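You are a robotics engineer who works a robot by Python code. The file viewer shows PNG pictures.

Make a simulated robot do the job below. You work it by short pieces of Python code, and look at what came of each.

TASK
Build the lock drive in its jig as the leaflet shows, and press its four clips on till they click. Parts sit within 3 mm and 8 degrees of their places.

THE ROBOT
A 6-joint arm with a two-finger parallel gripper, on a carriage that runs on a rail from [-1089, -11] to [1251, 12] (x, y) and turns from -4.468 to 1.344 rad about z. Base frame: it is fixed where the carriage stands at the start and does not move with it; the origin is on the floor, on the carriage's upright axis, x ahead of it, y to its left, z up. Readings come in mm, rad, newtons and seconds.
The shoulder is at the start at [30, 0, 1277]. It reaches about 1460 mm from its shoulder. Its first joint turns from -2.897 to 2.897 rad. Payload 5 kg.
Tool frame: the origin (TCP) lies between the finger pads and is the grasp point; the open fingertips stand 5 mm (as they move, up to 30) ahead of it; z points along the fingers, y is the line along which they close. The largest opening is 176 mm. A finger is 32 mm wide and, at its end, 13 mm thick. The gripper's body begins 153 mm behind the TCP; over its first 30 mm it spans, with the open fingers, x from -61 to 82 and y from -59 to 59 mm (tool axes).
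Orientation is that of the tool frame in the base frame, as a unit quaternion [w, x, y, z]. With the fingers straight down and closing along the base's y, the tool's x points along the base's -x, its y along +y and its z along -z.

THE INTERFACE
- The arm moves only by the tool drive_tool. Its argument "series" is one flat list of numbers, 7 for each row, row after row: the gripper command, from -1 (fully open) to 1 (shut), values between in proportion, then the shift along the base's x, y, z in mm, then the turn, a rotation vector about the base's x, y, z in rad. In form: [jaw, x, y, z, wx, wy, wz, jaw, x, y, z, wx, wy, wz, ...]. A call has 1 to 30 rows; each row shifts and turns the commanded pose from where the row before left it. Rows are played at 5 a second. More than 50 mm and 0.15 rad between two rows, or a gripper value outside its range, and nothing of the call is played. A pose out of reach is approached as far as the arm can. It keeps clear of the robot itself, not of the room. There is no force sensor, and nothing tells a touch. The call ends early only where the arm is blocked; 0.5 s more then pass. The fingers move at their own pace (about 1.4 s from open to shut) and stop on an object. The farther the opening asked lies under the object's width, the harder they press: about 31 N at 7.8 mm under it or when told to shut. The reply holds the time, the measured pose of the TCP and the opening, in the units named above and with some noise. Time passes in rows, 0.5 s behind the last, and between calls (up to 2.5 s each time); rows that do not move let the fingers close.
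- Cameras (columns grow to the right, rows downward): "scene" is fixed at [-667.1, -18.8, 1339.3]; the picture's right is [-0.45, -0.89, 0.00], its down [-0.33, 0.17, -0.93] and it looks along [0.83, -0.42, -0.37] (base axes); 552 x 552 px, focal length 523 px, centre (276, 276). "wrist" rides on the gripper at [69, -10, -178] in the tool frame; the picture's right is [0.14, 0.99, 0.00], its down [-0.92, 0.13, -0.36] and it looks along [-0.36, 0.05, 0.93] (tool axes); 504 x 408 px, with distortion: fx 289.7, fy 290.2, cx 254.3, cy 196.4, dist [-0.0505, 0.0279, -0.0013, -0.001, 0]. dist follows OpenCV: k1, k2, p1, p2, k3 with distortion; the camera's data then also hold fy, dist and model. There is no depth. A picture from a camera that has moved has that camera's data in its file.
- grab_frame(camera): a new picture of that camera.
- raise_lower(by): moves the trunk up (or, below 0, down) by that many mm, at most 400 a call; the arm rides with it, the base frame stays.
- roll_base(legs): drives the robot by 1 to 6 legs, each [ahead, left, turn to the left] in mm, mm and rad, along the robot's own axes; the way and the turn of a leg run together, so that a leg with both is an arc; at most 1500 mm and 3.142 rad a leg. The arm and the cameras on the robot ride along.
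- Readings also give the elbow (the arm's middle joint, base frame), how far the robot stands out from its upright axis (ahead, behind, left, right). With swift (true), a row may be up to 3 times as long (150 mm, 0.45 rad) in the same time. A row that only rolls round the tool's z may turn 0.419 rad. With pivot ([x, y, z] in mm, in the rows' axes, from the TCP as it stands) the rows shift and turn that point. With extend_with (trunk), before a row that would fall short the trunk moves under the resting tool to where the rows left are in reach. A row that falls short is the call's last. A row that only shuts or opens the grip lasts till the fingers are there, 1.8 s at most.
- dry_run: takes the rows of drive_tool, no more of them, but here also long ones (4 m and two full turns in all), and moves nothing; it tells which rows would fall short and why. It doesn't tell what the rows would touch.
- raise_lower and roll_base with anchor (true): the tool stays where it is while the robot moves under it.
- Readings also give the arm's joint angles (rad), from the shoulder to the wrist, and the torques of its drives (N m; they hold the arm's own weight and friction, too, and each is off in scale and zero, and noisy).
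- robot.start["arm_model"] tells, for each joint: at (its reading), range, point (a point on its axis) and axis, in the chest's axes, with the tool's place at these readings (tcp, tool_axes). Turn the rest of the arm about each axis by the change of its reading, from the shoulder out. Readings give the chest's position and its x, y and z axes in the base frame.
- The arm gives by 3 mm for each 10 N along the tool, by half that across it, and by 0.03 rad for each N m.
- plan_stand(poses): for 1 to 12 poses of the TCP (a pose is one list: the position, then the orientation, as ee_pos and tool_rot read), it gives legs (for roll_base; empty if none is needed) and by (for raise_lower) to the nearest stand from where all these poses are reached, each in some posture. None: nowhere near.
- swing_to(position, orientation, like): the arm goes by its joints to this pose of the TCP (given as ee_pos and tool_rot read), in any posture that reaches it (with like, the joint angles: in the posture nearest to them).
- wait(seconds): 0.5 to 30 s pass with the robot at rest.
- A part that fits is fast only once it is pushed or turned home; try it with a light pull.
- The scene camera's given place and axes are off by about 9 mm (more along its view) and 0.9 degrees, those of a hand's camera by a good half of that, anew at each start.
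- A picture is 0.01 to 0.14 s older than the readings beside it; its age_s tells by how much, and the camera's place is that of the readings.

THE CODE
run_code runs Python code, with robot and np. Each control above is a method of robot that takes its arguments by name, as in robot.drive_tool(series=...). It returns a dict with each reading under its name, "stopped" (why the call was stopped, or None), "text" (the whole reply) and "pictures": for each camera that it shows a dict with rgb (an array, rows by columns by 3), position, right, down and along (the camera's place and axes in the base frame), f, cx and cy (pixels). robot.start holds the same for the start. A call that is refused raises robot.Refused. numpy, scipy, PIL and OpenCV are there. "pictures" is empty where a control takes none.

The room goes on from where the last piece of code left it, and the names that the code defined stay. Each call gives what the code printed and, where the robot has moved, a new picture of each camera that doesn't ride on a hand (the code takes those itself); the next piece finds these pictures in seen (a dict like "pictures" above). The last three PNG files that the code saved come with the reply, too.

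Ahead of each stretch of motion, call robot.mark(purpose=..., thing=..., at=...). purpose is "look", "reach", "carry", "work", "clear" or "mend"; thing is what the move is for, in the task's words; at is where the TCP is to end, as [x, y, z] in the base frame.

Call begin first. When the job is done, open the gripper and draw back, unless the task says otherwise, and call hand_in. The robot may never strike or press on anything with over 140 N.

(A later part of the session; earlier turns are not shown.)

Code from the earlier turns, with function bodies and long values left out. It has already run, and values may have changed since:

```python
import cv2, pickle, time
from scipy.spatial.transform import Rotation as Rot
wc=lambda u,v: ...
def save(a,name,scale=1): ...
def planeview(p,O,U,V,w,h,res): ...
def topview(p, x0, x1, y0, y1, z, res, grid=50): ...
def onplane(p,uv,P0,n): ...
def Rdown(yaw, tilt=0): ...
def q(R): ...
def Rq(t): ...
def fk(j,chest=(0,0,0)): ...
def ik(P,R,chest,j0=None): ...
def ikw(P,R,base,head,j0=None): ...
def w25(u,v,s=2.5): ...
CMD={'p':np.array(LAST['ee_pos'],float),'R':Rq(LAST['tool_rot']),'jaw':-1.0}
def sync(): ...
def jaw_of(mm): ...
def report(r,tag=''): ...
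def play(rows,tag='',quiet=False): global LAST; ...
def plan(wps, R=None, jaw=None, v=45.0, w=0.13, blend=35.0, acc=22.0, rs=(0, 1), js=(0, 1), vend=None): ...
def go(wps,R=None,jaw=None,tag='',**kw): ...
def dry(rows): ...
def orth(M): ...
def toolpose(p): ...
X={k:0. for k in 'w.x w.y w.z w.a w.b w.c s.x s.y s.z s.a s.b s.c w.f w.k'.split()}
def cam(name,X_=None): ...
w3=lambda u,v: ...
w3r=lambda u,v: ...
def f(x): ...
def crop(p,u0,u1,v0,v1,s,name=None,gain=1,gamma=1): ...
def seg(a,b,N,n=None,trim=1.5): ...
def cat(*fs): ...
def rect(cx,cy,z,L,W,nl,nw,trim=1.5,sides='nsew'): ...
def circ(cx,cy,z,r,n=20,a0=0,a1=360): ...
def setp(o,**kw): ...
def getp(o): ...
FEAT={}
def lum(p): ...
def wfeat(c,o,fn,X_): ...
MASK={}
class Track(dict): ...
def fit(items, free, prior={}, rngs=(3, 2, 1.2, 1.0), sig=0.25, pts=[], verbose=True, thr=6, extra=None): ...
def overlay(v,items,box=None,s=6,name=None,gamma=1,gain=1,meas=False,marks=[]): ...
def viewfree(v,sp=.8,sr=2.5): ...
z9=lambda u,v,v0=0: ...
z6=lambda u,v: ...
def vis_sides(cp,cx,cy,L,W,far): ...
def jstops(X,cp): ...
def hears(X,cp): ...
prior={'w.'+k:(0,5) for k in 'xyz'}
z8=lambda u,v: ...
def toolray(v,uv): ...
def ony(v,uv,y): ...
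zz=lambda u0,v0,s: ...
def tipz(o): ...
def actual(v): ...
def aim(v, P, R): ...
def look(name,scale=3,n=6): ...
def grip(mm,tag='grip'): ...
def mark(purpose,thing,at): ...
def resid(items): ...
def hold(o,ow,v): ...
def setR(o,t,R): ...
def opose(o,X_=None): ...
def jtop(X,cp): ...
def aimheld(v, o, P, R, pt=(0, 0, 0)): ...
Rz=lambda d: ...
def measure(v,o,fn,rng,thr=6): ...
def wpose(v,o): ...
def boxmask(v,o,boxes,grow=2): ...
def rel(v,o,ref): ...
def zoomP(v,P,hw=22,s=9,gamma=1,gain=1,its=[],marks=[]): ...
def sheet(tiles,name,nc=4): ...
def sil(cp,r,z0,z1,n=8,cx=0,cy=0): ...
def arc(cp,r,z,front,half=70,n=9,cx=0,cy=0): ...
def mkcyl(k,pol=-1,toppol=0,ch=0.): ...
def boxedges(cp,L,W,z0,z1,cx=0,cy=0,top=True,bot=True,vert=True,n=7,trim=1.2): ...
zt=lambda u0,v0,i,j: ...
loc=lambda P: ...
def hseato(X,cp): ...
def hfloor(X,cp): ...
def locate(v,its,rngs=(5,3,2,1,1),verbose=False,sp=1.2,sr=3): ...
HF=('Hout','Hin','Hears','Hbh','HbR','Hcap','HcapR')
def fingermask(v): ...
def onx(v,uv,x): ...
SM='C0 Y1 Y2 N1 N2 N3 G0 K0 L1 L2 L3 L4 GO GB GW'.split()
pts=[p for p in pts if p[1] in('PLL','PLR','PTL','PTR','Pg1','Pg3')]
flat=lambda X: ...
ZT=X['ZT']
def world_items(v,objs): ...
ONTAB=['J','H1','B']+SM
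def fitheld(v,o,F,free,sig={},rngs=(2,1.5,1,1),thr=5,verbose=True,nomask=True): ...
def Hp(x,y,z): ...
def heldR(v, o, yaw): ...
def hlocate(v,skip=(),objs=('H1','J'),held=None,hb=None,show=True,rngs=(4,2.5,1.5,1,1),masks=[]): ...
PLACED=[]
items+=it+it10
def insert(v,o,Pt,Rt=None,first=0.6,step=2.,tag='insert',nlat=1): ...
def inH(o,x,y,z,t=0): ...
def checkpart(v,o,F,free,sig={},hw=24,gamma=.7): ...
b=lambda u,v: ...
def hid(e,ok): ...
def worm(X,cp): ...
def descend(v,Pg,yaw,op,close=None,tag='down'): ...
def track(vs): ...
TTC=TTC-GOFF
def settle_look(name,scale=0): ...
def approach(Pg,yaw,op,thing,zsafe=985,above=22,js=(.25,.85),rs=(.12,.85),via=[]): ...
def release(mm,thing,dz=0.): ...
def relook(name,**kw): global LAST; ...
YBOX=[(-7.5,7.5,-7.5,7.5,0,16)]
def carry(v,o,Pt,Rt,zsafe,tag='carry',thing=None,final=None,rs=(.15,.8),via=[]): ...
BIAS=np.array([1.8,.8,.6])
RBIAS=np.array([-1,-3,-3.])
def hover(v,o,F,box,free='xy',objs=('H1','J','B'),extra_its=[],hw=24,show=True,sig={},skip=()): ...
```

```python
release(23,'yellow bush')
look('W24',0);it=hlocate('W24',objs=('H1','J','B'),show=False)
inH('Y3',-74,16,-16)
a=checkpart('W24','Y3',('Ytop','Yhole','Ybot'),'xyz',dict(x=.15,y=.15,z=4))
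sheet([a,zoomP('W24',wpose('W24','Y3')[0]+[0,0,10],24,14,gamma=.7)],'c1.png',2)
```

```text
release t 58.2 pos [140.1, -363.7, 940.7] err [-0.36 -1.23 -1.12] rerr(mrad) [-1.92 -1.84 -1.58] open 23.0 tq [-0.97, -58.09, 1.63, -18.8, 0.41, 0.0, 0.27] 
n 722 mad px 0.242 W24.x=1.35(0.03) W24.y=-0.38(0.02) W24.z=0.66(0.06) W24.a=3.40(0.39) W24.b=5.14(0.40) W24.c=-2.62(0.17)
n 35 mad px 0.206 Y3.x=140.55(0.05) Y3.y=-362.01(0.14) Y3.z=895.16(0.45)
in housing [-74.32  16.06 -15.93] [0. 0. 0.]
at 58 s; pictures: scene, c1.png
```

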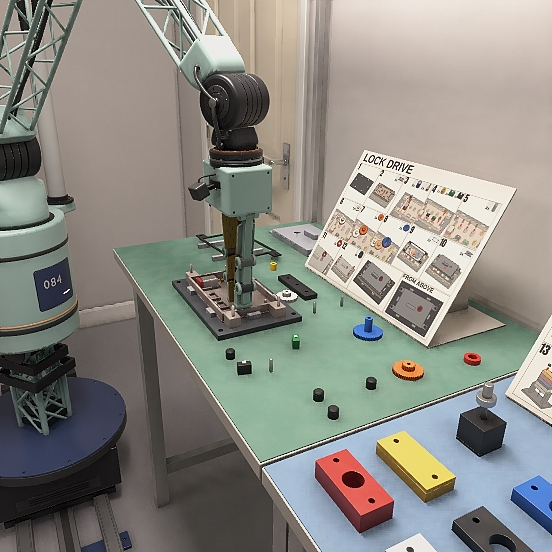

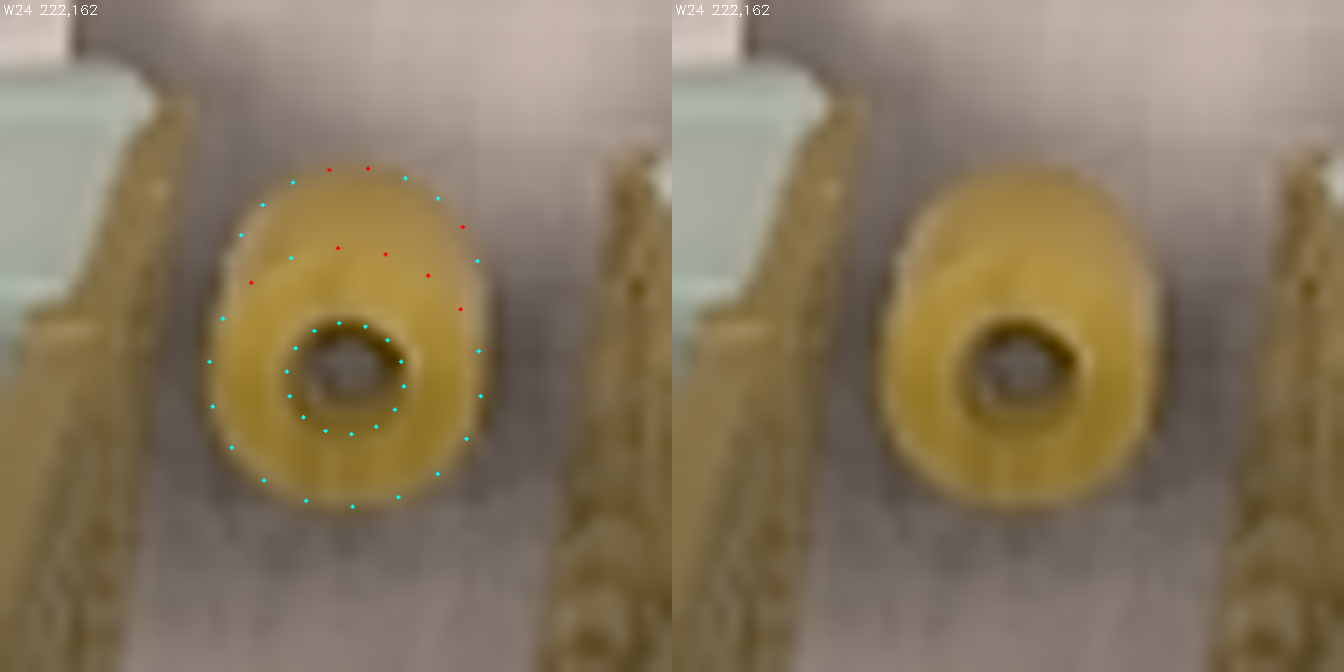

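```python
PLACED.append(('Y3',YBOX))
def hlocate(v,skip=(),objs=('H1','J'),held=None,hb=None,show=True,rngs=(4,2.5,1.5,1,1),masks=[],move=False):
    it=[i for i in world_items(v,objs) if i[2] not in skip]
    m=MASK[v]&False
    for o,bx in PLACED+masks: m|=boxmask(v,o,bx,1)
    if held: m|=boxmask(v,held,hb,1)
    MASK[(v,'H1')]=m;MASK[(v,'J')]|=m
    for o in objs:
        if o not in('H1','J'): MASK[(v,o)]=m|MASK[(v,'J')]
    sd=locate(v,it,rngs,verbose=not move)
    if move:
        pr=viewfree(v,1.2,3);pr.update({'H1.x':(X['H1.x'],.5),'H1.y':(X['H1.y'],.5),'H1.t':(X['H1.t'],.3)})
        fit(it,list(pr),pr,rngs=(1.5,1,1))
    if show: overlay(v,it,box=(0,504,0,408),s=3,name='o1.png')
    return it
print(getp('H1'))
for v in('W22','W23','W24'): it=hlocate(v,objs=('H1','J','B'),show=False,move=True,held='TY' if v!='W24' else None,hb=YBOX)
Pg=np.array([X['Y2.x'],X['Y2.y'],ZT+11+tipz(15)])
approach(Pg,270,28,'yellow bush',zsafe=975)
for i in range(4):
    look('W25',0,n=2);it=hlocate('W25',objs=ONTAB,show=(i==3));print(actual('W25')[0]-Pg)
    if i<3: LAST=robot.wait(seconds=.5)
```

```text
{'x': np.float64(215.02), 'y': np.float64(-377.36), 'z': np.float64(911.1), 't': np.float64(0.54), 'a': 0, 'b': 0}
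n 747 mad px 0.167 W22.x=-0.68(0.05) W22.y=-1.81(0.04) W22.z=0.03(0.07) W22.a=-1.74(0.44) W22.b=1.85(0.45) W22.c=0.76(0.25) H1.x=215.13(0.04) H1.y=-377.17(0.03) H1.t=0.51(0.02)
n 722 mad px 0.157 W23.x=0.80(0.04) W23.y=-0.09(0.04) W23.z=-0.09(0.07) W23.a=-1.01(0.42) W23.b=2.59(0.43) W23.c=-2.05(0.25) H1.x=215.11(0.04) H1.y=-377.09(0.03) H1.t=0.47(0.02)
n 711 mad px 0.180 W24.x=0.74(0.04) W24.y=-0.08(0.04) W24.z=-0.05(0.07) W24.a=-0.60(0.42) W24.b=1.74(0.41) W24.c=-1.88(0.25) H1.x=214.43(0.04) H1.y=-376.99(0.03) H1.t=0.55(0.02)
above yellow bush t 60.7 pos [335.1, -531.8, 940.4] err [-0.51  0.29 -0.65] rerr(mrad) [ 2.83  0.   -1.41] open 26.8 tq [-0.69, -53.77, 1.8, -17.22, 0.37, -0.08, 0.3] 
n 348 mad px 0.260 W25.x=-1.45(0.03) W25.y=0.10(0.02) W25.z=-0.03(0.07) W25.a=5.37(0.24) W25.b=3.32(0.27) W25.c=0.52(0.21)
[-0.72 -0.95 20.38]
n 337 mad px 0.272 W25.x=-1.28(0.03) W25.y=0.06(0.03) W25.z=0.07(0.07) W25.a=6.74(0.24) W25.b=5.73(0.29) W25.c=0.79(0.22)
[-0.61 -0.99 20.49]
n 330 mad px 0.255 W25.x=-1.46(0.04) W25.y=0.07(0.03) W25.z=0.44(0.09) W25.a=5.62(0.31) W25.b=1.76(0.60) W25.c=0.51(0.21)
[-0.77 -0.99 20.87]
n 338 mad px 0.236 W25.x=-1.79(0.03) W25.y=0.03(0.02) W25.z=1.07(0.06) W25.a=4.88(0.25) W25.b=-5.26(0.29) W25.c=0.00(0.21)
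[-1.1  -1.01 21.5 ]
at 62 s; pictures: scene, o1.png
```

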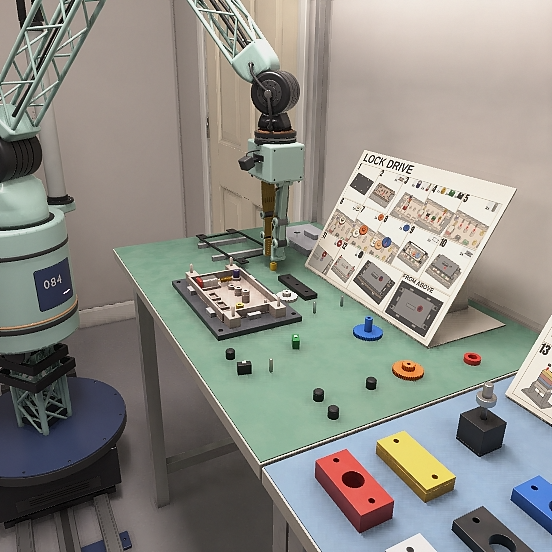

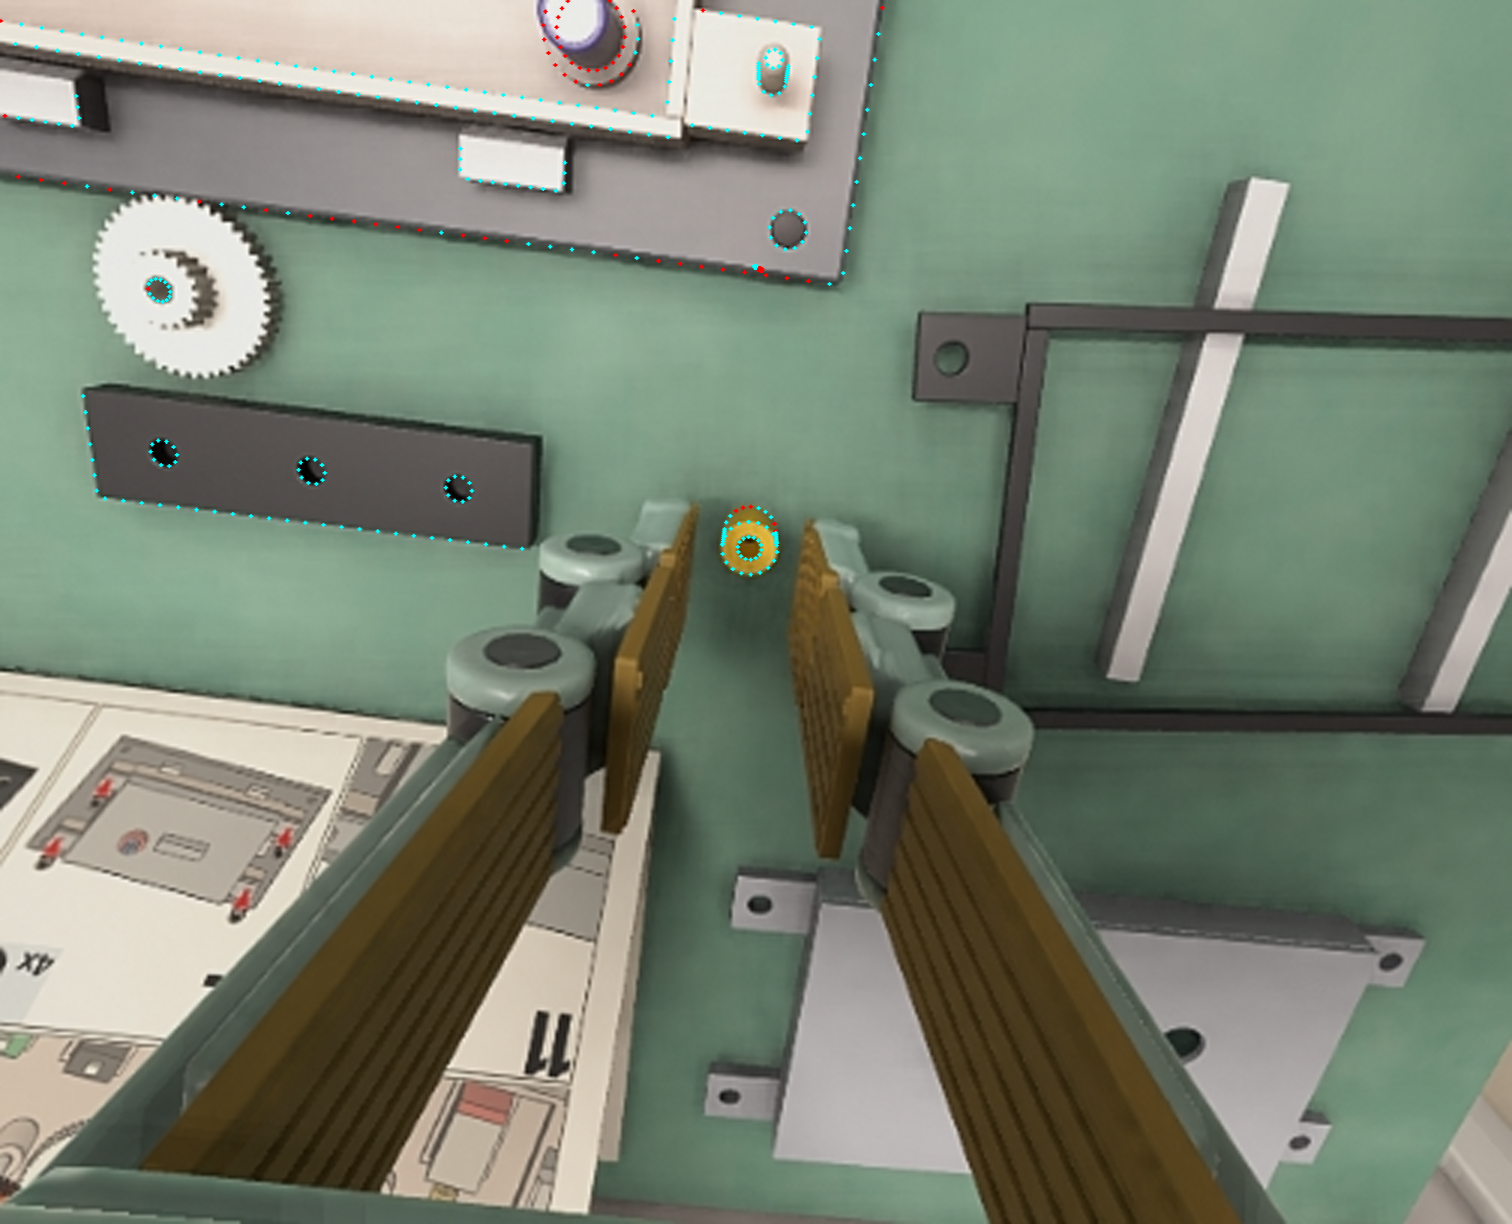

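```python
JF=('Jholes','Jstops')
items=[i for i in items if i[2]!='Jtop']
for k in('J.L','J.W','J.ch'): prior.pop(k,None)
setp('E0',x=500.2,y=-506.9,z=894.5,t=6.5);setp('E',L=190,W=120,w=6,ex=122,e0=35,e1=57,hr=4.3,px=113,py=46,th=2)
def farrect(cp,cx,cy,z,L,W,nl,nw,trim,sides,th,inner=False):
    # outline of a dark plate: the top edge on far sides, the foot on near ones
    o=[];near=vis_sides(cp,cx,cy,L,W,False)
    for k in sides: o.append(rect(cx,cy,z-(th if (k in near)!=inner else 0),L,W,nl,nw,trim,k))
    return cat(*o)
FEAT['Eout']=(lambda X,cp:cat(farrect(cp,0,0,0,X['E.L'],X['E.W'],40,1,3,'ns',X['E.th']),farrect(cp,0,0,0,X['E.L'],62,1,12,1,'ew',X['E.th'])),-1)
FEAT['Ein']=(lambda X,cp:farrect(cp,0,0,0,X['E.L']-2*X['E.w'],X['E.W']-2*X['E.w'],40,24,3,'nsew',X['E.th'],True),1)
def eears(X,cp):
    L=X['E.ex']-X['E.L']/2
    return cat(*[farrect(cp,a*(X['E.ex']-L/2),b*(X['E.e0']+X['E.e1'])/2,0,L,X['E.e1']-X['E.e0'],7,6,2,'ns'+('e' if a>0 else 'w'),X['E.th']) for a in(-1,1) for b in(-1,1)])
FEAT['Eears']=(eears,-1)
def eholes(X,cp): return cat(*[cat(arc(cp,X['E.hr'],0,True,60,6,a*X['E.px'],b*X['E.py']),arc(cp,X['E.hr'],-X['E.th'],False,60,6,a*X['E.px'],b*X['E.py'])) for a in(-1,1) for b in(-1,1)])
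FEAT['Eholes']=(eholes,1)
EF=('Eout','Ein','Eears','Eholes')
ite=[(v,'E0',f) for v in('W1','W2','W4','W5','W12','W17') for f in EF]
fe=['E0.'+k for k in 'xyzt']
fit(ite,fe,rngs=(3,2,1.5))
fe2=fe+['E.'+k for k in 'L W w ex e0 e1 hr px py th'.split()]
fit(ite,fe2,{k:(X[k],2) for k in fe2},rngs=(1.5,1,1))
_wi=world_items
def world_items(v,objs):
    return _wi(v,[o for o in objs if o!='E0'])+([(v,'E0',f) for f in EF] if 'E0' in objs else [])
ONTAB.append('E0')
for k in 'xyzabc': X['W25.'+k]=0
it=hlocate('W25',objs=ONTAB,move=True);print(actual('W25')[0]-Pg);resid(it)
```

```text
n 1017 mad px 0.297 E0.x=499.07(0.02) E0.y=-506.67(0.03) E0.z=894.99(0.04) E0.t=6.71(0.01)
n 1011 mad px 0.169 E0.x=499.04(0.02) E0.y=-506.60(0.03) E0.z=895.44(0.06) E0.t=6.73(0.01) E.L=189.90(0.07) E.W=119.76(0.05) E.w=5.99(0.04) E.ex=121.86(0.03) E.e0=34.81(0.04) E.e1=56.90(0.04) E.hr=3.68(0.09) E.px=112.81(0.13) E.py=45.67(0.09) E.th=2.99(0.07)
n 494 mad px 0.191 W25.x=-1.63(0.03) W25.y=0.05(0.02) W25.z=0.73(0.05) W25.a=4.96(0.24) W25.b=-3.83(0.24) W25.c=1.45(0.16) H1.x=214.33(0.05) H1.y=-377.24(0.04) H1.t=0.67(0.02)
[-0.94 -1.   21.16]
W25 J Jholes 12 / 48 -0.05 0.17 | W25 J Jstops 22 / 84 0.06 0.20 | W25 H1 Hout 34 / 118 -0.06 0.08 | W25 H1 Hin 39 / 146 0.16 0.18 | W25 H1 Hears 19 / 80 0.00 0.13 | W25 H1 HcapR 9 / 24 -0.27 0.19 | W25 H1 Hp 21 / 84 0.14 0.12 | W25 H1 Hptop 8 / 32 0.34 0.11 | W25 B Btop 31 / 31 0.00 0.17 | W25 B Bholes 30 / 30 0.23 0.22 | W25 Y2 Ysil 15 / 16 -0.09 0.26 | W25 Y2 Ybot 5 / 9 0.18 0.21 | W25 Y2 Ytop 18 / 18 0.01 0.14 | W25 Y2 Yhole 14 / 14 0.12 0.12 | W25 G0 Gbox 14 / 84 0.12 0.21 | W25 K0 Gbox 14 / 84 -0.23 0.12 | W25 GW Vhole 14 / 14 0.73 0.26 | W25 E0 Eout 68 / 104 0.01 0.21 | W25 E0 Ein 75 / 128 -0.07 0.30 | W25 E0 Eears 22 / 80 0.20 0.24 | W25 E0 Eholes 11 / 48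 -0.08 0.20 |
at 62 s; pictures: o1.png
```

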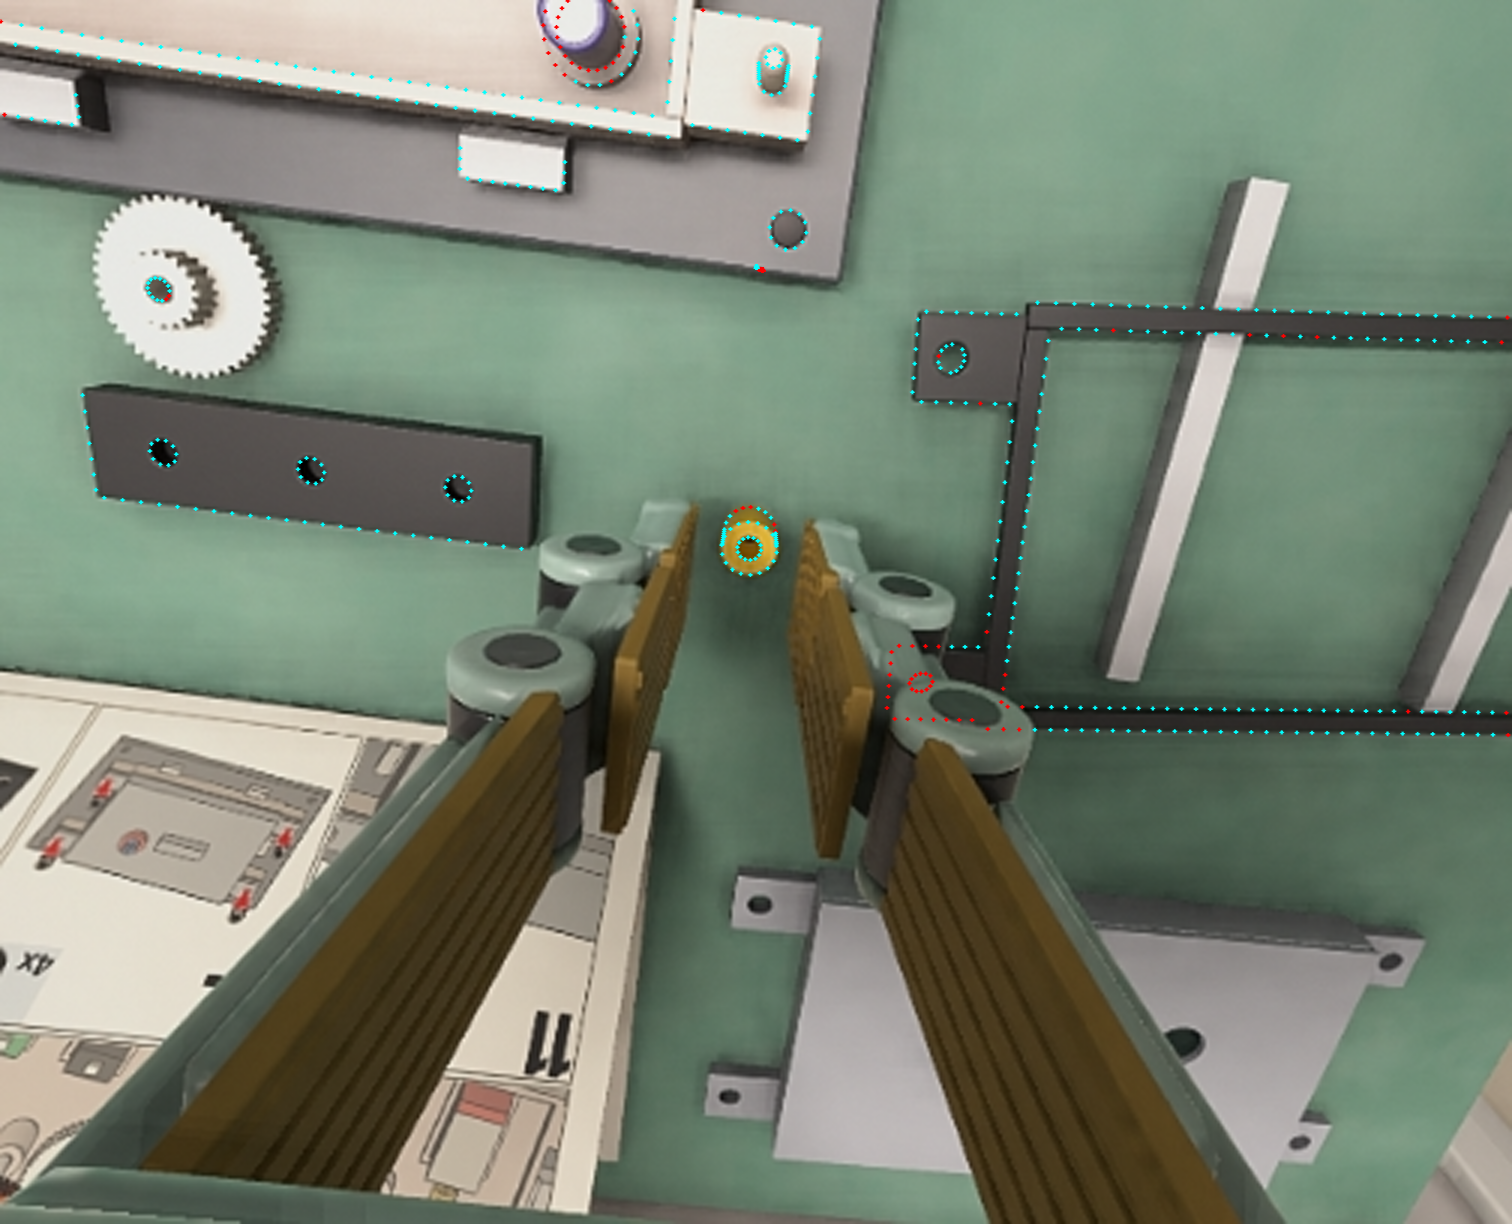

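```python
def boxedges(cp,L,W,z0,z1,cx=0,cy=0,top=True,bot=True,vert=True,n=7,trim=1.2):
    near=vis_sides(cp,cx,cy,L,W,False);o=[]
    if top: o.append(rect(cx,cy,z1,L,W,n,n,trim))
    if bot: o+=[hid(rect(cx,cy,z0,L,W,n,n,trim,k),k in near) for k in 'nsew']
    if vert:
        for a,ka in((1,'e'),(-1,'w')):
            for b,kb in((1,'n'),(-1,'s')):
                o.append(hid(seg([cx+a*L/2,cy+b*W/2,z0],[cx+a*L/2,cy+b*W/2,z1],[a*.7,b*.7,0],n,trim),(ka in near)!=(kb in near)))
    return cat(*o)
def ren(its,v,a,b):
    if (v,a) in MASK: MASK[(v,b)]=MASK[(v,a)]
    return [(vv,b if (o==a and vv==v) else o,f) for vv,o,f in its]
setp('Ha',x=215.02,y=-377.36,z=911.1,t=.54);setp('Hb',x=215.02,y=-377.36,z=911.1,t=.54);setp('Hc',x=215.13,y=-377.17,z=911.1,t=.51);setp('Hd',**{k:X['H1.'+k] for k in 'xyzt'})
for v in('W9','W10','W12'): items=ren(items,v,'H1','Ha')
items+=ren(world_items('W17',['H1','J','B','Y1','N1']),'W17','H1','Hb')+ren(world_items('W22',['H1','J','B','Y2','N2','N3','G0','K0','L1','GB','E0']),'W22','H1','Hc')+ren(it,'W25','H1','Hd')+ite+world_items('W15',['N3','G0','K0','L1','L2','GB'])
for k in 'xyzt': prior.pop('H1.'+k,None)
prior.update({o+'.'+k:(X[o+'.'+k],2) for o in('Ha','Hb','Hc','Hd') for k in 'xyzt'});prior.update({k:(X[k],2) for k in fe2})
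for v in('W15','W17','W22','W25'): prior.update(viewfree(v))
flat=lambda X:[(X[o+'.z']-X['ZT'])/.05 for o in SM]+[(X['H0.z']-X['ZT']-X['H.h'])/.05]+[(X[o+'.z']-X['Ha.z'])/.03 for o in('Hb','Hc','Hd')]
t0=time.time()
fit(items,list(prior),prior,pts=pts,rngs=(1.5,1,1),extra=flat,verbose=('w.','s.','J','H','W25','ZT','E','C','N','L','G','Y','K','O','U','V'));print(time.time()-t0)
for k in 'xyzt': X['H1.'+k]=X['Hd.'+k]
ZT=X['ZT']
fit([('W7','TH',f) for f in HF],['TH.'+k for k in 'xyzabt'],rngs=(2,1))
fitheld('W12','TC',('Ctop','Cback'),'xy');fitheld('W21','TY',('Ytop','Yhole','Ybot'),'xy')
Pg=np.array([X['Y2.x'],X['Y2.y'],ZT+11.3+tipz(15)]);print(actual('W25')[0]-Pg)
```

```text
n 11046 mad px 0.151 w.x=4.84(0.32) w.y=4.27(0.31) w.z=-1.73(0.54) w.a=0.50(0.68) w.b=8.79(0.70) w.c=-3.58(1.07) s.x=-9.62(0.89) s.y=2.03(0.97) s.z=1.26(0.66) s.a=-3.62(0.39) s.b=19.33(0.29) s.c=-3.54(0.91) J.x=215.22(0.26) J.y=-377.33(0.26) J.z=891.68(1.50) J.t=0.63(0.05) J.hx=119.98(0.10) J.hy=73.98(0.06) J.hr=4.52(0.01) J.sh=9.65(1.46) J.sx=107.65(0.09) J.sy=72.70(0.06) J.sl=23.96(0.04) J.so=54.99(0.05) H0.x=492.84(0.32) H0.y=-323.13(0.32) H0.z=899.14(0.48) H0.t=1.75(0.05) H.L=189.87(0.16) H.W=119.80(0.10) H.w=3.76(0.01) H.ex=121.86(0.10) H.e0=35.08(0.03) H.e1=56.90(0.05) H.ez=0.05(0.04) H.px=113.01(0.09) H.py=45.98(0.04) H.b1x=30.04(0.04) H.b2x=-2.97(0.03) H.b3x=-38.92(0.05) H.by=-12.05(0.02) H.b1z=-7.75(0.08) H.b2z=0.78(0.08) H.b3z=9.37(0.07) H.bhr=3.21(0.02) H.bR=7.75(0.02) H.cx=72.05(0.07) H.cy=-40.04(0.05) H.cz=-9.60(0.13) H.cr=7.49(0.03) H.cR=10.40(0.03) J.hz=0.12(1.46) C0.x=25.31(0.34) C0.y=-478.70(0.35) Y1.x=234.52(0.28) Y1.y=-257.16(0.27) Y2.x=337.35(0.30) Y2.y=-531.05(0.30) N1.x=101.02(0.31) N1.y=-502.15(0.32) N2.x=103.78(0.34) N2.y=-567.25(0.34) N3.x=-46.44(0.36) N3.y=-334.29(0.38) G0.x=6.40(0.34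) G0.y=-407.74(0.35) K0.x=-30.47(0.36) K0.y=-295.17(0.38) L1.x=21.16(0.33) L1.y=-293.00(0.34) L2.x=-149.61(0.44) L2.y=-452.25(0.46) L3.x=-140.07(0.43) L3.y=-365.17(0.45) L4.x=-183.71(0.46) L4.y=-362.69(0.49) GO.x=-142.65(0.47) GO.y=-529.46(0.48) GB.x=-12.63(0.39) GB.y=-546.33(0.41) GW.x=183.48(0.31) GW.y=-484.63(0.29) G0.t=-23.70(0.20) K0.t=76.00(0.20) C.r=6.89(0.03) C.h=20.95(0.08) C.rt=5.33(0.03) Y.r=7.40(0.02) Y.h=15.93(0.06) Y.rt=7.51(0.02) Y.ri=3.26(0.02) N.r=2.93(0.02) N.h=22.79(0.05) N.rt=1.77(0.01) G.L=21.39(0.04) G.W=11.34(0.04) G.h=17.18(0.05) G.bl=5.57(0.05) G.bh=2.99(0.06) L.r=7.83(0.02) L.h=13.91(0.06) O.h=15.57(0.14) O.ri=3.00(0.07) U.h=32.81(0.13) U.ri=3.26(0.05) V.h=15.95(0.16) V.ri=3.06(0.05) H.mx=59.04(0.05) H.my=30.01(0.03) H.mL=26.01(0.05) H.mW=41.98(0.06) H.mz=-10.17(0.09) H.kx=5.01(0.03) H.gx=-39.96(0.05) H.sy=38.01(0.03) H.sL=24.00(0.05) H.sW=13.96(0.03) H.sz=-10.23(0.05) H.sw=2.37(0.02) H.fz=-15.59(0.04) H.qx=-74.04(0.06) H.q1=15.98(0.03) H.q2=-37.99(0.04) H.qr=2.94(0.02) H.qh=-2.13(0.08) H.pr=2.93(0.01) H.ph=19.93(0.05) C0.z=879.78(0.48) Y1.z=879.70(0.48) Y2.z=879.58(0.48) N1.z=879.68(0.48) N2.z=879.69(0.48) N3.z=879.72(0.48) G0.z=879.63(0.48) K0.z=879.74(0.48) L1.z=879.60(0.48) L2.z=879.64(0.48) L3.z=879.66(0.48) L4.z=879.64(0.48) GO.z=879.67(0.48) GB.z=879.67(0.48) GW.z=879.67(0.48) H.h=19.46(0.10) ZT=879.67(0.48) Ha.x=215.05(0.26) Ha.y=-377.04(0.26) Ha.z=911.13(0.48) Ha.t=0.53(0.05) Hb.x=215.12(0.26) Hb.y=-376.97(0.26) Hb.z=911.11(0.48) Hb.t=0.55(0.05) Hc.x=215.19(0.27) Hc.y=-376.81(0.26) Hc.z=911.14(0.48) Hc.t=0.51(0.05) Hd.x=214.52(0.27) Hd.y=-376.87(0.26) Hd.z=911.12(0.48) Hd.t=0.58(0.06) E0.x=499.15(0.34) E0.y=-506.63(0.35) E0.z=894.93(0.48) E0.t=6.71(0.05) E.L=190.07(0.17) E.W=119.97(0.11) E.w=6.04(0.03) E.ex=122.02(0.10) E.e0=34.90(0.05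) E.e1=57.07(0.06) E.hr=3.69(0.05) E.px=112.99(0.11) E.py=45.82(0.07) E.th=2.91(0.05) W25.x=-1.04(0.31) W25.y=0.42(0.33) W25.z=0.70(0.23) W25.a=1.09(1.26) W25.b=-1.18(0.82) W25.c=0.60(0.69)
46.938292503356934
n 439 mad px 0.142 TH.x=-1.12(0.02) TH.y=-0.65(0.02) TH.z=8.85(0.03) TH.a=0.03(0.06) TH.b=0.05(0.02) TH.t=-0.00(0.01)
n 27 mad px 0.070 TC.x=-0.70(0.05) TC.y=-0.57(0.05)
n 35 mad px 0.172 TY.x=0.96(0.05) TY.y=-0.55(0.06)
[-0.29 -0.87 20.83]
at 62 s; pictures: none, as the robot has not moved
```

```python
TTC=TTC-np.array([0,-.58,0])
descend('W25',Pg+[0,0,.4],270,25,close=6)
look('W26',0);ONTAB.remove('Y2')
it=hlocate('W26',objs=ONTAB,show=False);print(actual('W26')[0]-Pg)
hold('TY','Y2','W26');print(getp('TY'));X['TY.y']=0
a=fitheld('W26','TY',('Ytop','Yhole','Ybot'),'xy');save(a,'c2.png')
assert abs(LAST['opening']-14.8)<1.5
carry('W26','TY',Hp(-74,-38,1.6),heldR('W26','TY',270),942,thing='yellow bush',final=-10)
LAST=robot.wait(seconds=1.)
it=hover('W27','TY',('Ytop','Yhole','Ybot'),YBOX,extra_its=[('H1','Hqtop')])
```

```text
down t 63.5 pos [336.8, -531.5, 919.7] err [ 0.32 -0.28 -0.93] rerr(mrad) [ 7.1  -0.    1.18] open 13.9 tq [-0.88, -54.46, 1.74, -17.0, 0.44, 0.16, 0.22] 
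n 380 mad px 0.168 W26.x=1.40(0.02) W26.y=0.06(0.03) W26.z=0.10(0.04) W26.a=0.39(1.01) W26.b=-2.30(0.27) W26.c=0.80(0.13)
[0.76 1.03 0.69]
{'x': np.float64(-1.13), 'y': np.float64(-0.85), 'z': np.float64(41.06), 'a': np.float64(0.12), 'b': np.float64(0.14), 't': np.float64(-90.24)}
n 37 mad px 0.133 TY.x=-1.11(0.06) TY.y=-0.20(0.07)
carry t 66.2 pos [139.5, -413.9, 952.4] err [ 0.27  1.52 -0.79] rerr(mrad) [0.71 0.43 2.67] open 13.9 tq [-0.45, -59.14, 1.82, -19.36, 0.43, 0.09, 0.25] 
n 31 mad px 0.130 TY.x=-1.06(0.06) TY.y=-0.19(0.08)
n 718 mad px 0.150 W27.x=0.53(0.03) W27.y=-0.27(0.03) W27.z=-0.29(0.07) W27.a=1.05(0.52) W27.b=1.11(0.44) W27.c=-0.20(0.14)
in housing [-75.26 -37.33   0.98] [ 0.04  0.14 -0.62]
W27 [ 139. -415.  953.] vision [ 0.62  1.37 -0.02] [-0.3  -0.59  0.7 ] | ee [ 0.17  1.32 -0.89] cam [0.09 1.64 0.27] tq [-0.78, -60.33, 1.97, -19.38]
at 67 s; pictures: scene, c2.png, o1.png, c1.png
```

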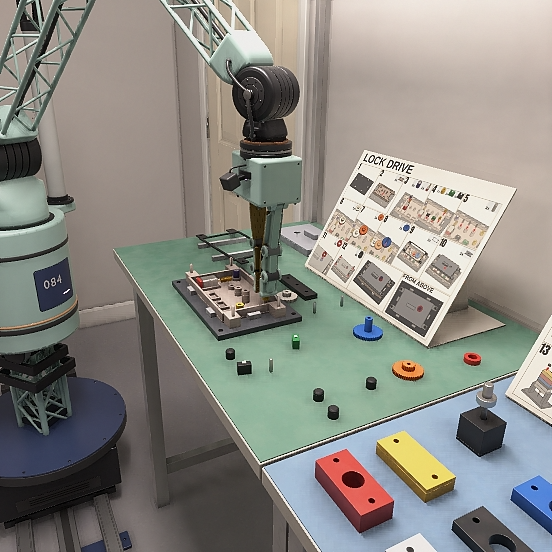

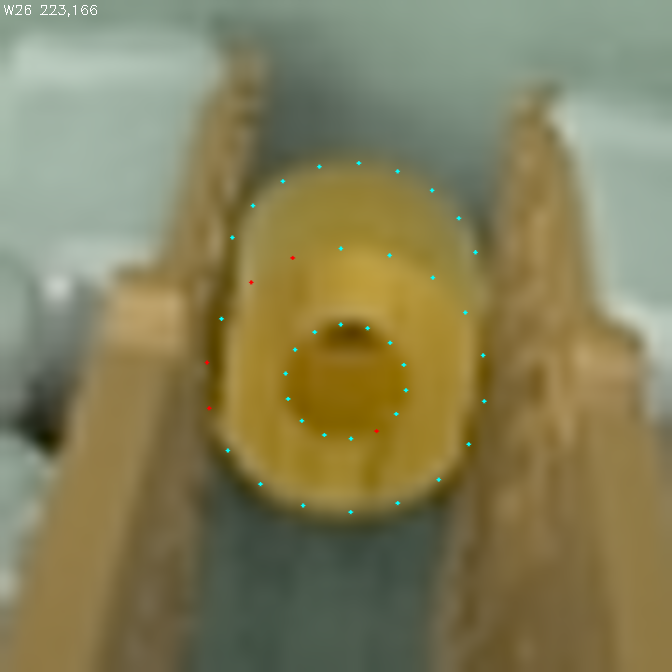

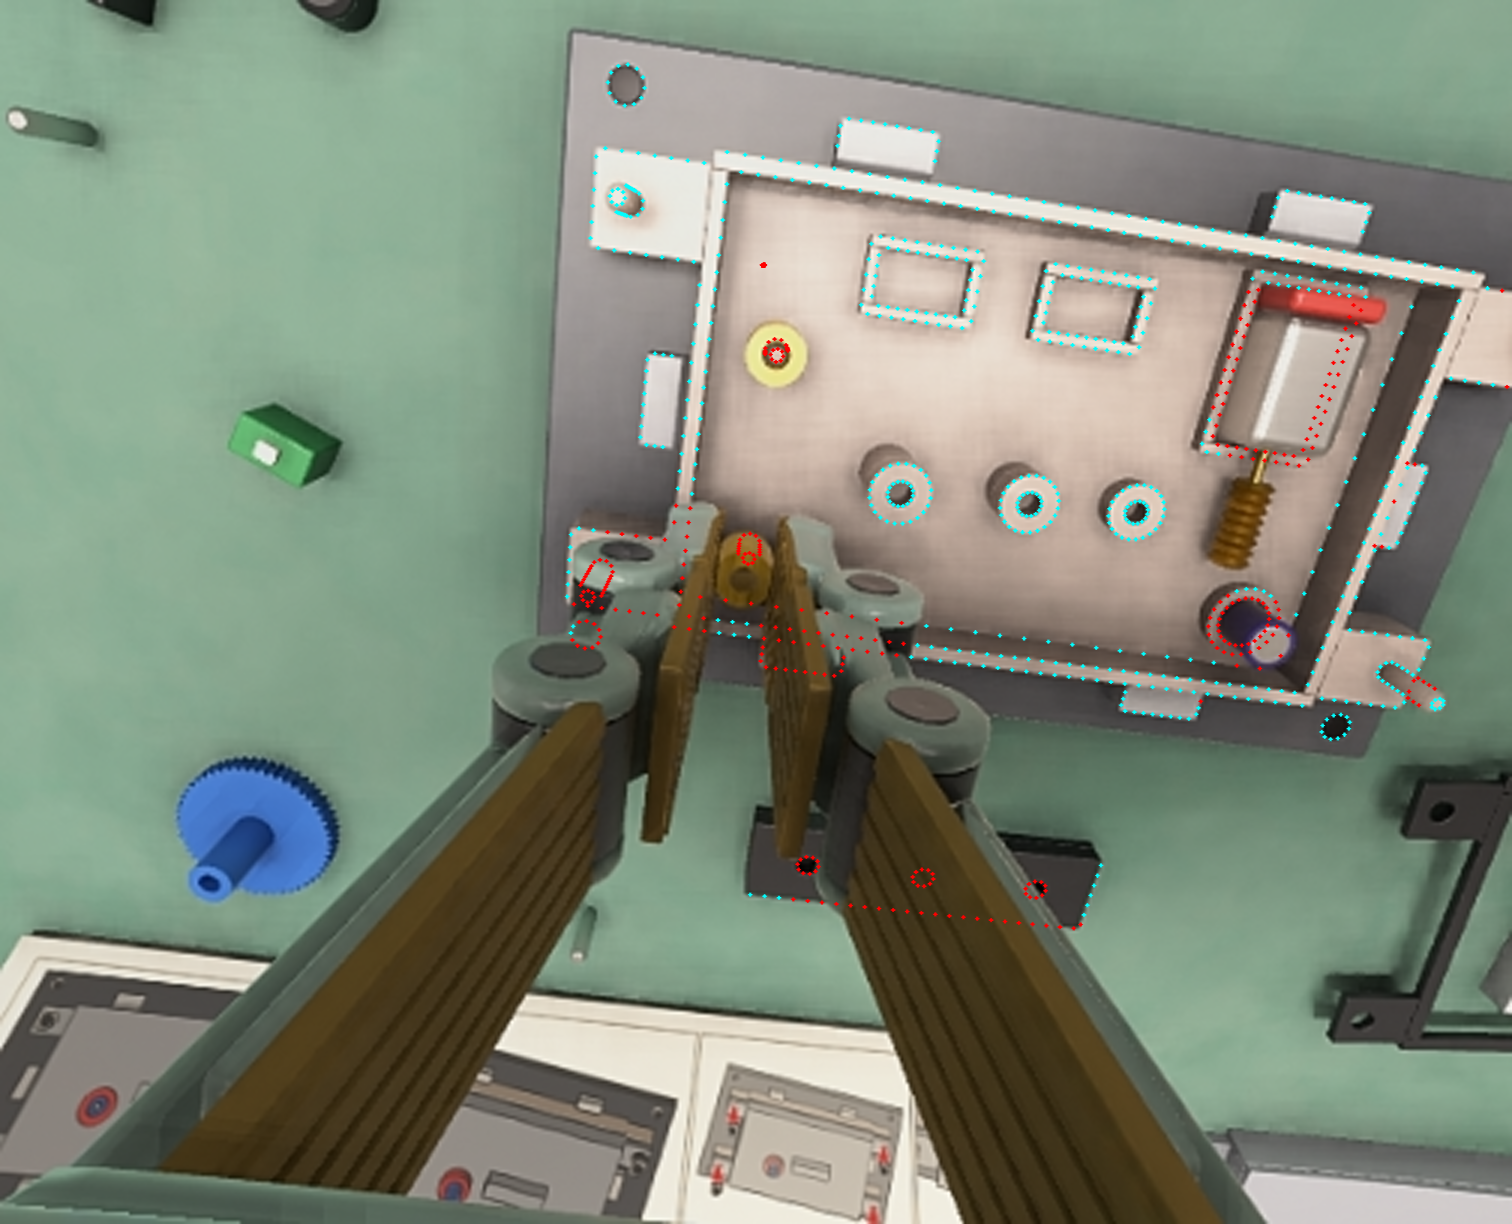

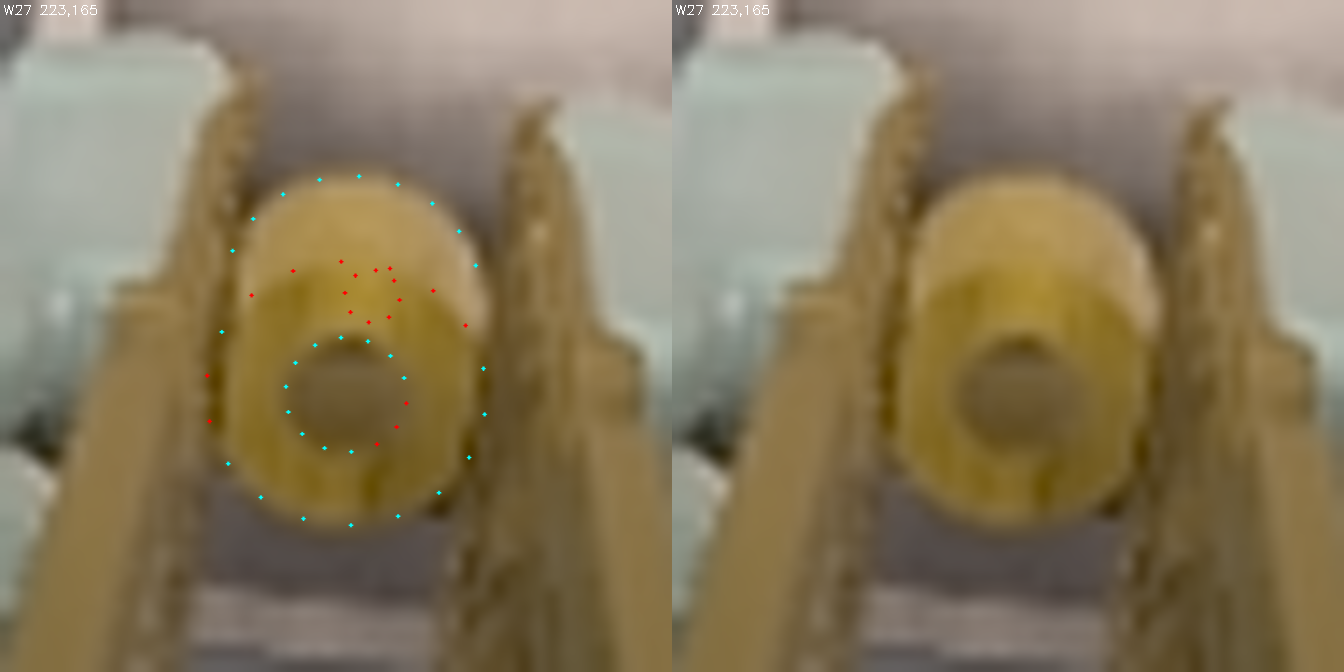

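```python
insert('W27','TY',Hp(-74,-38,-9.2),first=.6,step=2,nlat=2)
it=hover('W28','TY',('Ytop','Yhole','Ybot'),YBOX,extra_its=[('H1','Hqtop')],show=False)
```

```text
shift [  1.27  -0.65 -10.18] turn [-0.  0.  0.]
insert t 68.8 pos [140.3, -415.9, 942.9] err [-0.19  0.17 -0.12] rerr(mrad) [-0.7  -0.99  2.66] open 13.9 tq [-0.48, -60.63, 2.05, -19.37, 0.39, 0.13, 0.31] 
n 34 mad px 0.174 TY.x=-1.07(0.06) TY.y=-0.23(0.07)
n 711 mad px 0.171 W28.x=0.36(0.02) W28.y=-0.53(0.02) W28.z=0.34(0.06) W28.a=0.45(0.49) W28.b=1.98(0.41) W28.c=-1.38(0.13)
in housing [-74.05 -38.38  -8.3 ] [ 0.02  0.11 -0.62]
W28 [ 140. -416.  943.] vision [0.59 1.02 0.88] [-0.66 -1.05  0.71] | ee [-0.19  0.17 -0.12] cam [0.24 1.55 0.54] tq [-0.48, -60.63, 2.05, -19.37]
at 69 s; pictures: scene, c1.png
```

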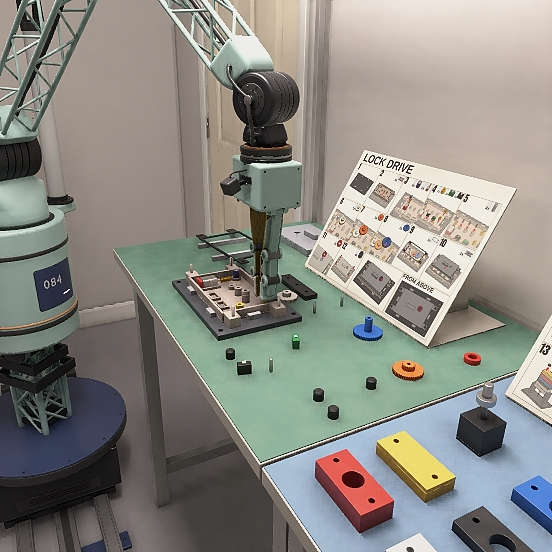

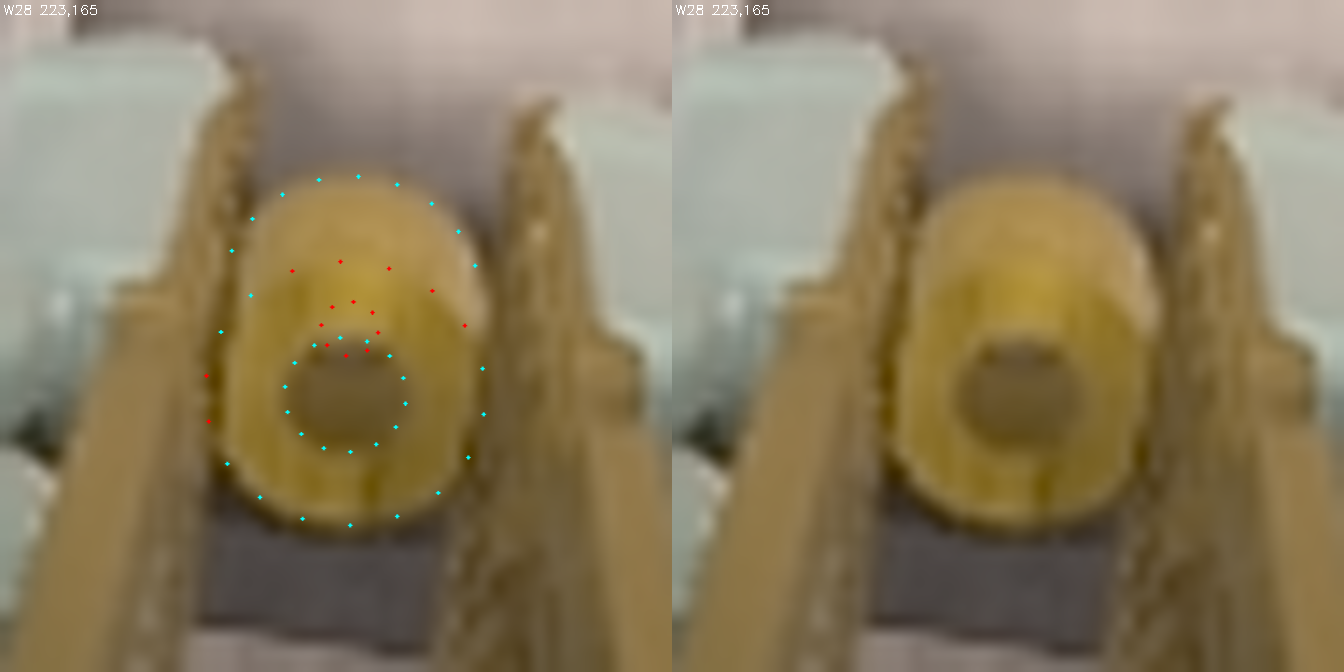

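```python
release(23,'yellow bush')
look('W29',0);it=hlocate('W29',objs=('H1','J','B'),show=False,move=True)
inH('Y4',-74,-38,-16)
a=checkpart('W29','Y4',('Ytop','Yhole','Ybot'),'xyz',dict(x=.15,y=.15,z=4));save(a,'c2.png')
assert rel('W29','Y4','H1')[0][2]<-14
PLACED.append(('Y4',YBOX))
BIAS=np.array([1.2,1.,.4]);RBIAS=np.array([-.5,-2,-1.5])
yaw=270+X['G0.t'];Pg=opose('G0')[0]+[0,0,10+tipz(22)]-Rdown(yaw).apply([2,0,0])
approach(Pg,yaw,36,'green switch',zsafe=975)
LAST=robot.wait(seconds=.5)
look('W30',0);it=hlocate('W30',objs=ONTAB);print(actual('W30')[0]-Pg)
```

```text
release t 69.6 pos [140.4, -415.8, 943.1] err [-0.09  0.27  0.08] rerr(mrad) [0.71 0.43 2.67] open 22.9 tq [-0.54, -60.65, 2.24, -19.25, 0.38, 0.1, 0.3] 
n 723 mad px 0.165 W29.x=0.31(0.04) W29.y=-0.38(0.05) W29.z=0.25(0.06) W29.a=-0.17(0.51) W29.b=2.22(0.41) W29.c=-1.40(0.29) H1.x=214.55(0.04) H1.y=-376.76(0.03) H1.t=0.59(0.02)
n 39 mad px 0.200 Y4.x=140.50(0.05) Y4.y=-415.47(0.14) Y4.z=895.42(0.43)
in housing [-74.44 -37.95 -15.71] [0. 0. 0.]
above green switch t 71.6 pos [5.5, -410.6, 940.9] err [ 1.1  -0.03  0.25] rerr(mrad) [-4.44 -0.51 -3.93] open 35.5 tq [-0.65, -70.55, 2.13, -21.24, 0.32, -0.02, 0.31] 
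n 746 mad px 0.165 W30.x=0.14(0.02) W30.y=-0.48(0.02) W30.z=0.51(0.03) W30.a=-0.88(0.29) W30.b=1.37(0.22) W30.c=0.73(0.08)
[ 0.45  0.01 23.14]
at 72 s; pictures: scene, c2.png, o1.png
```

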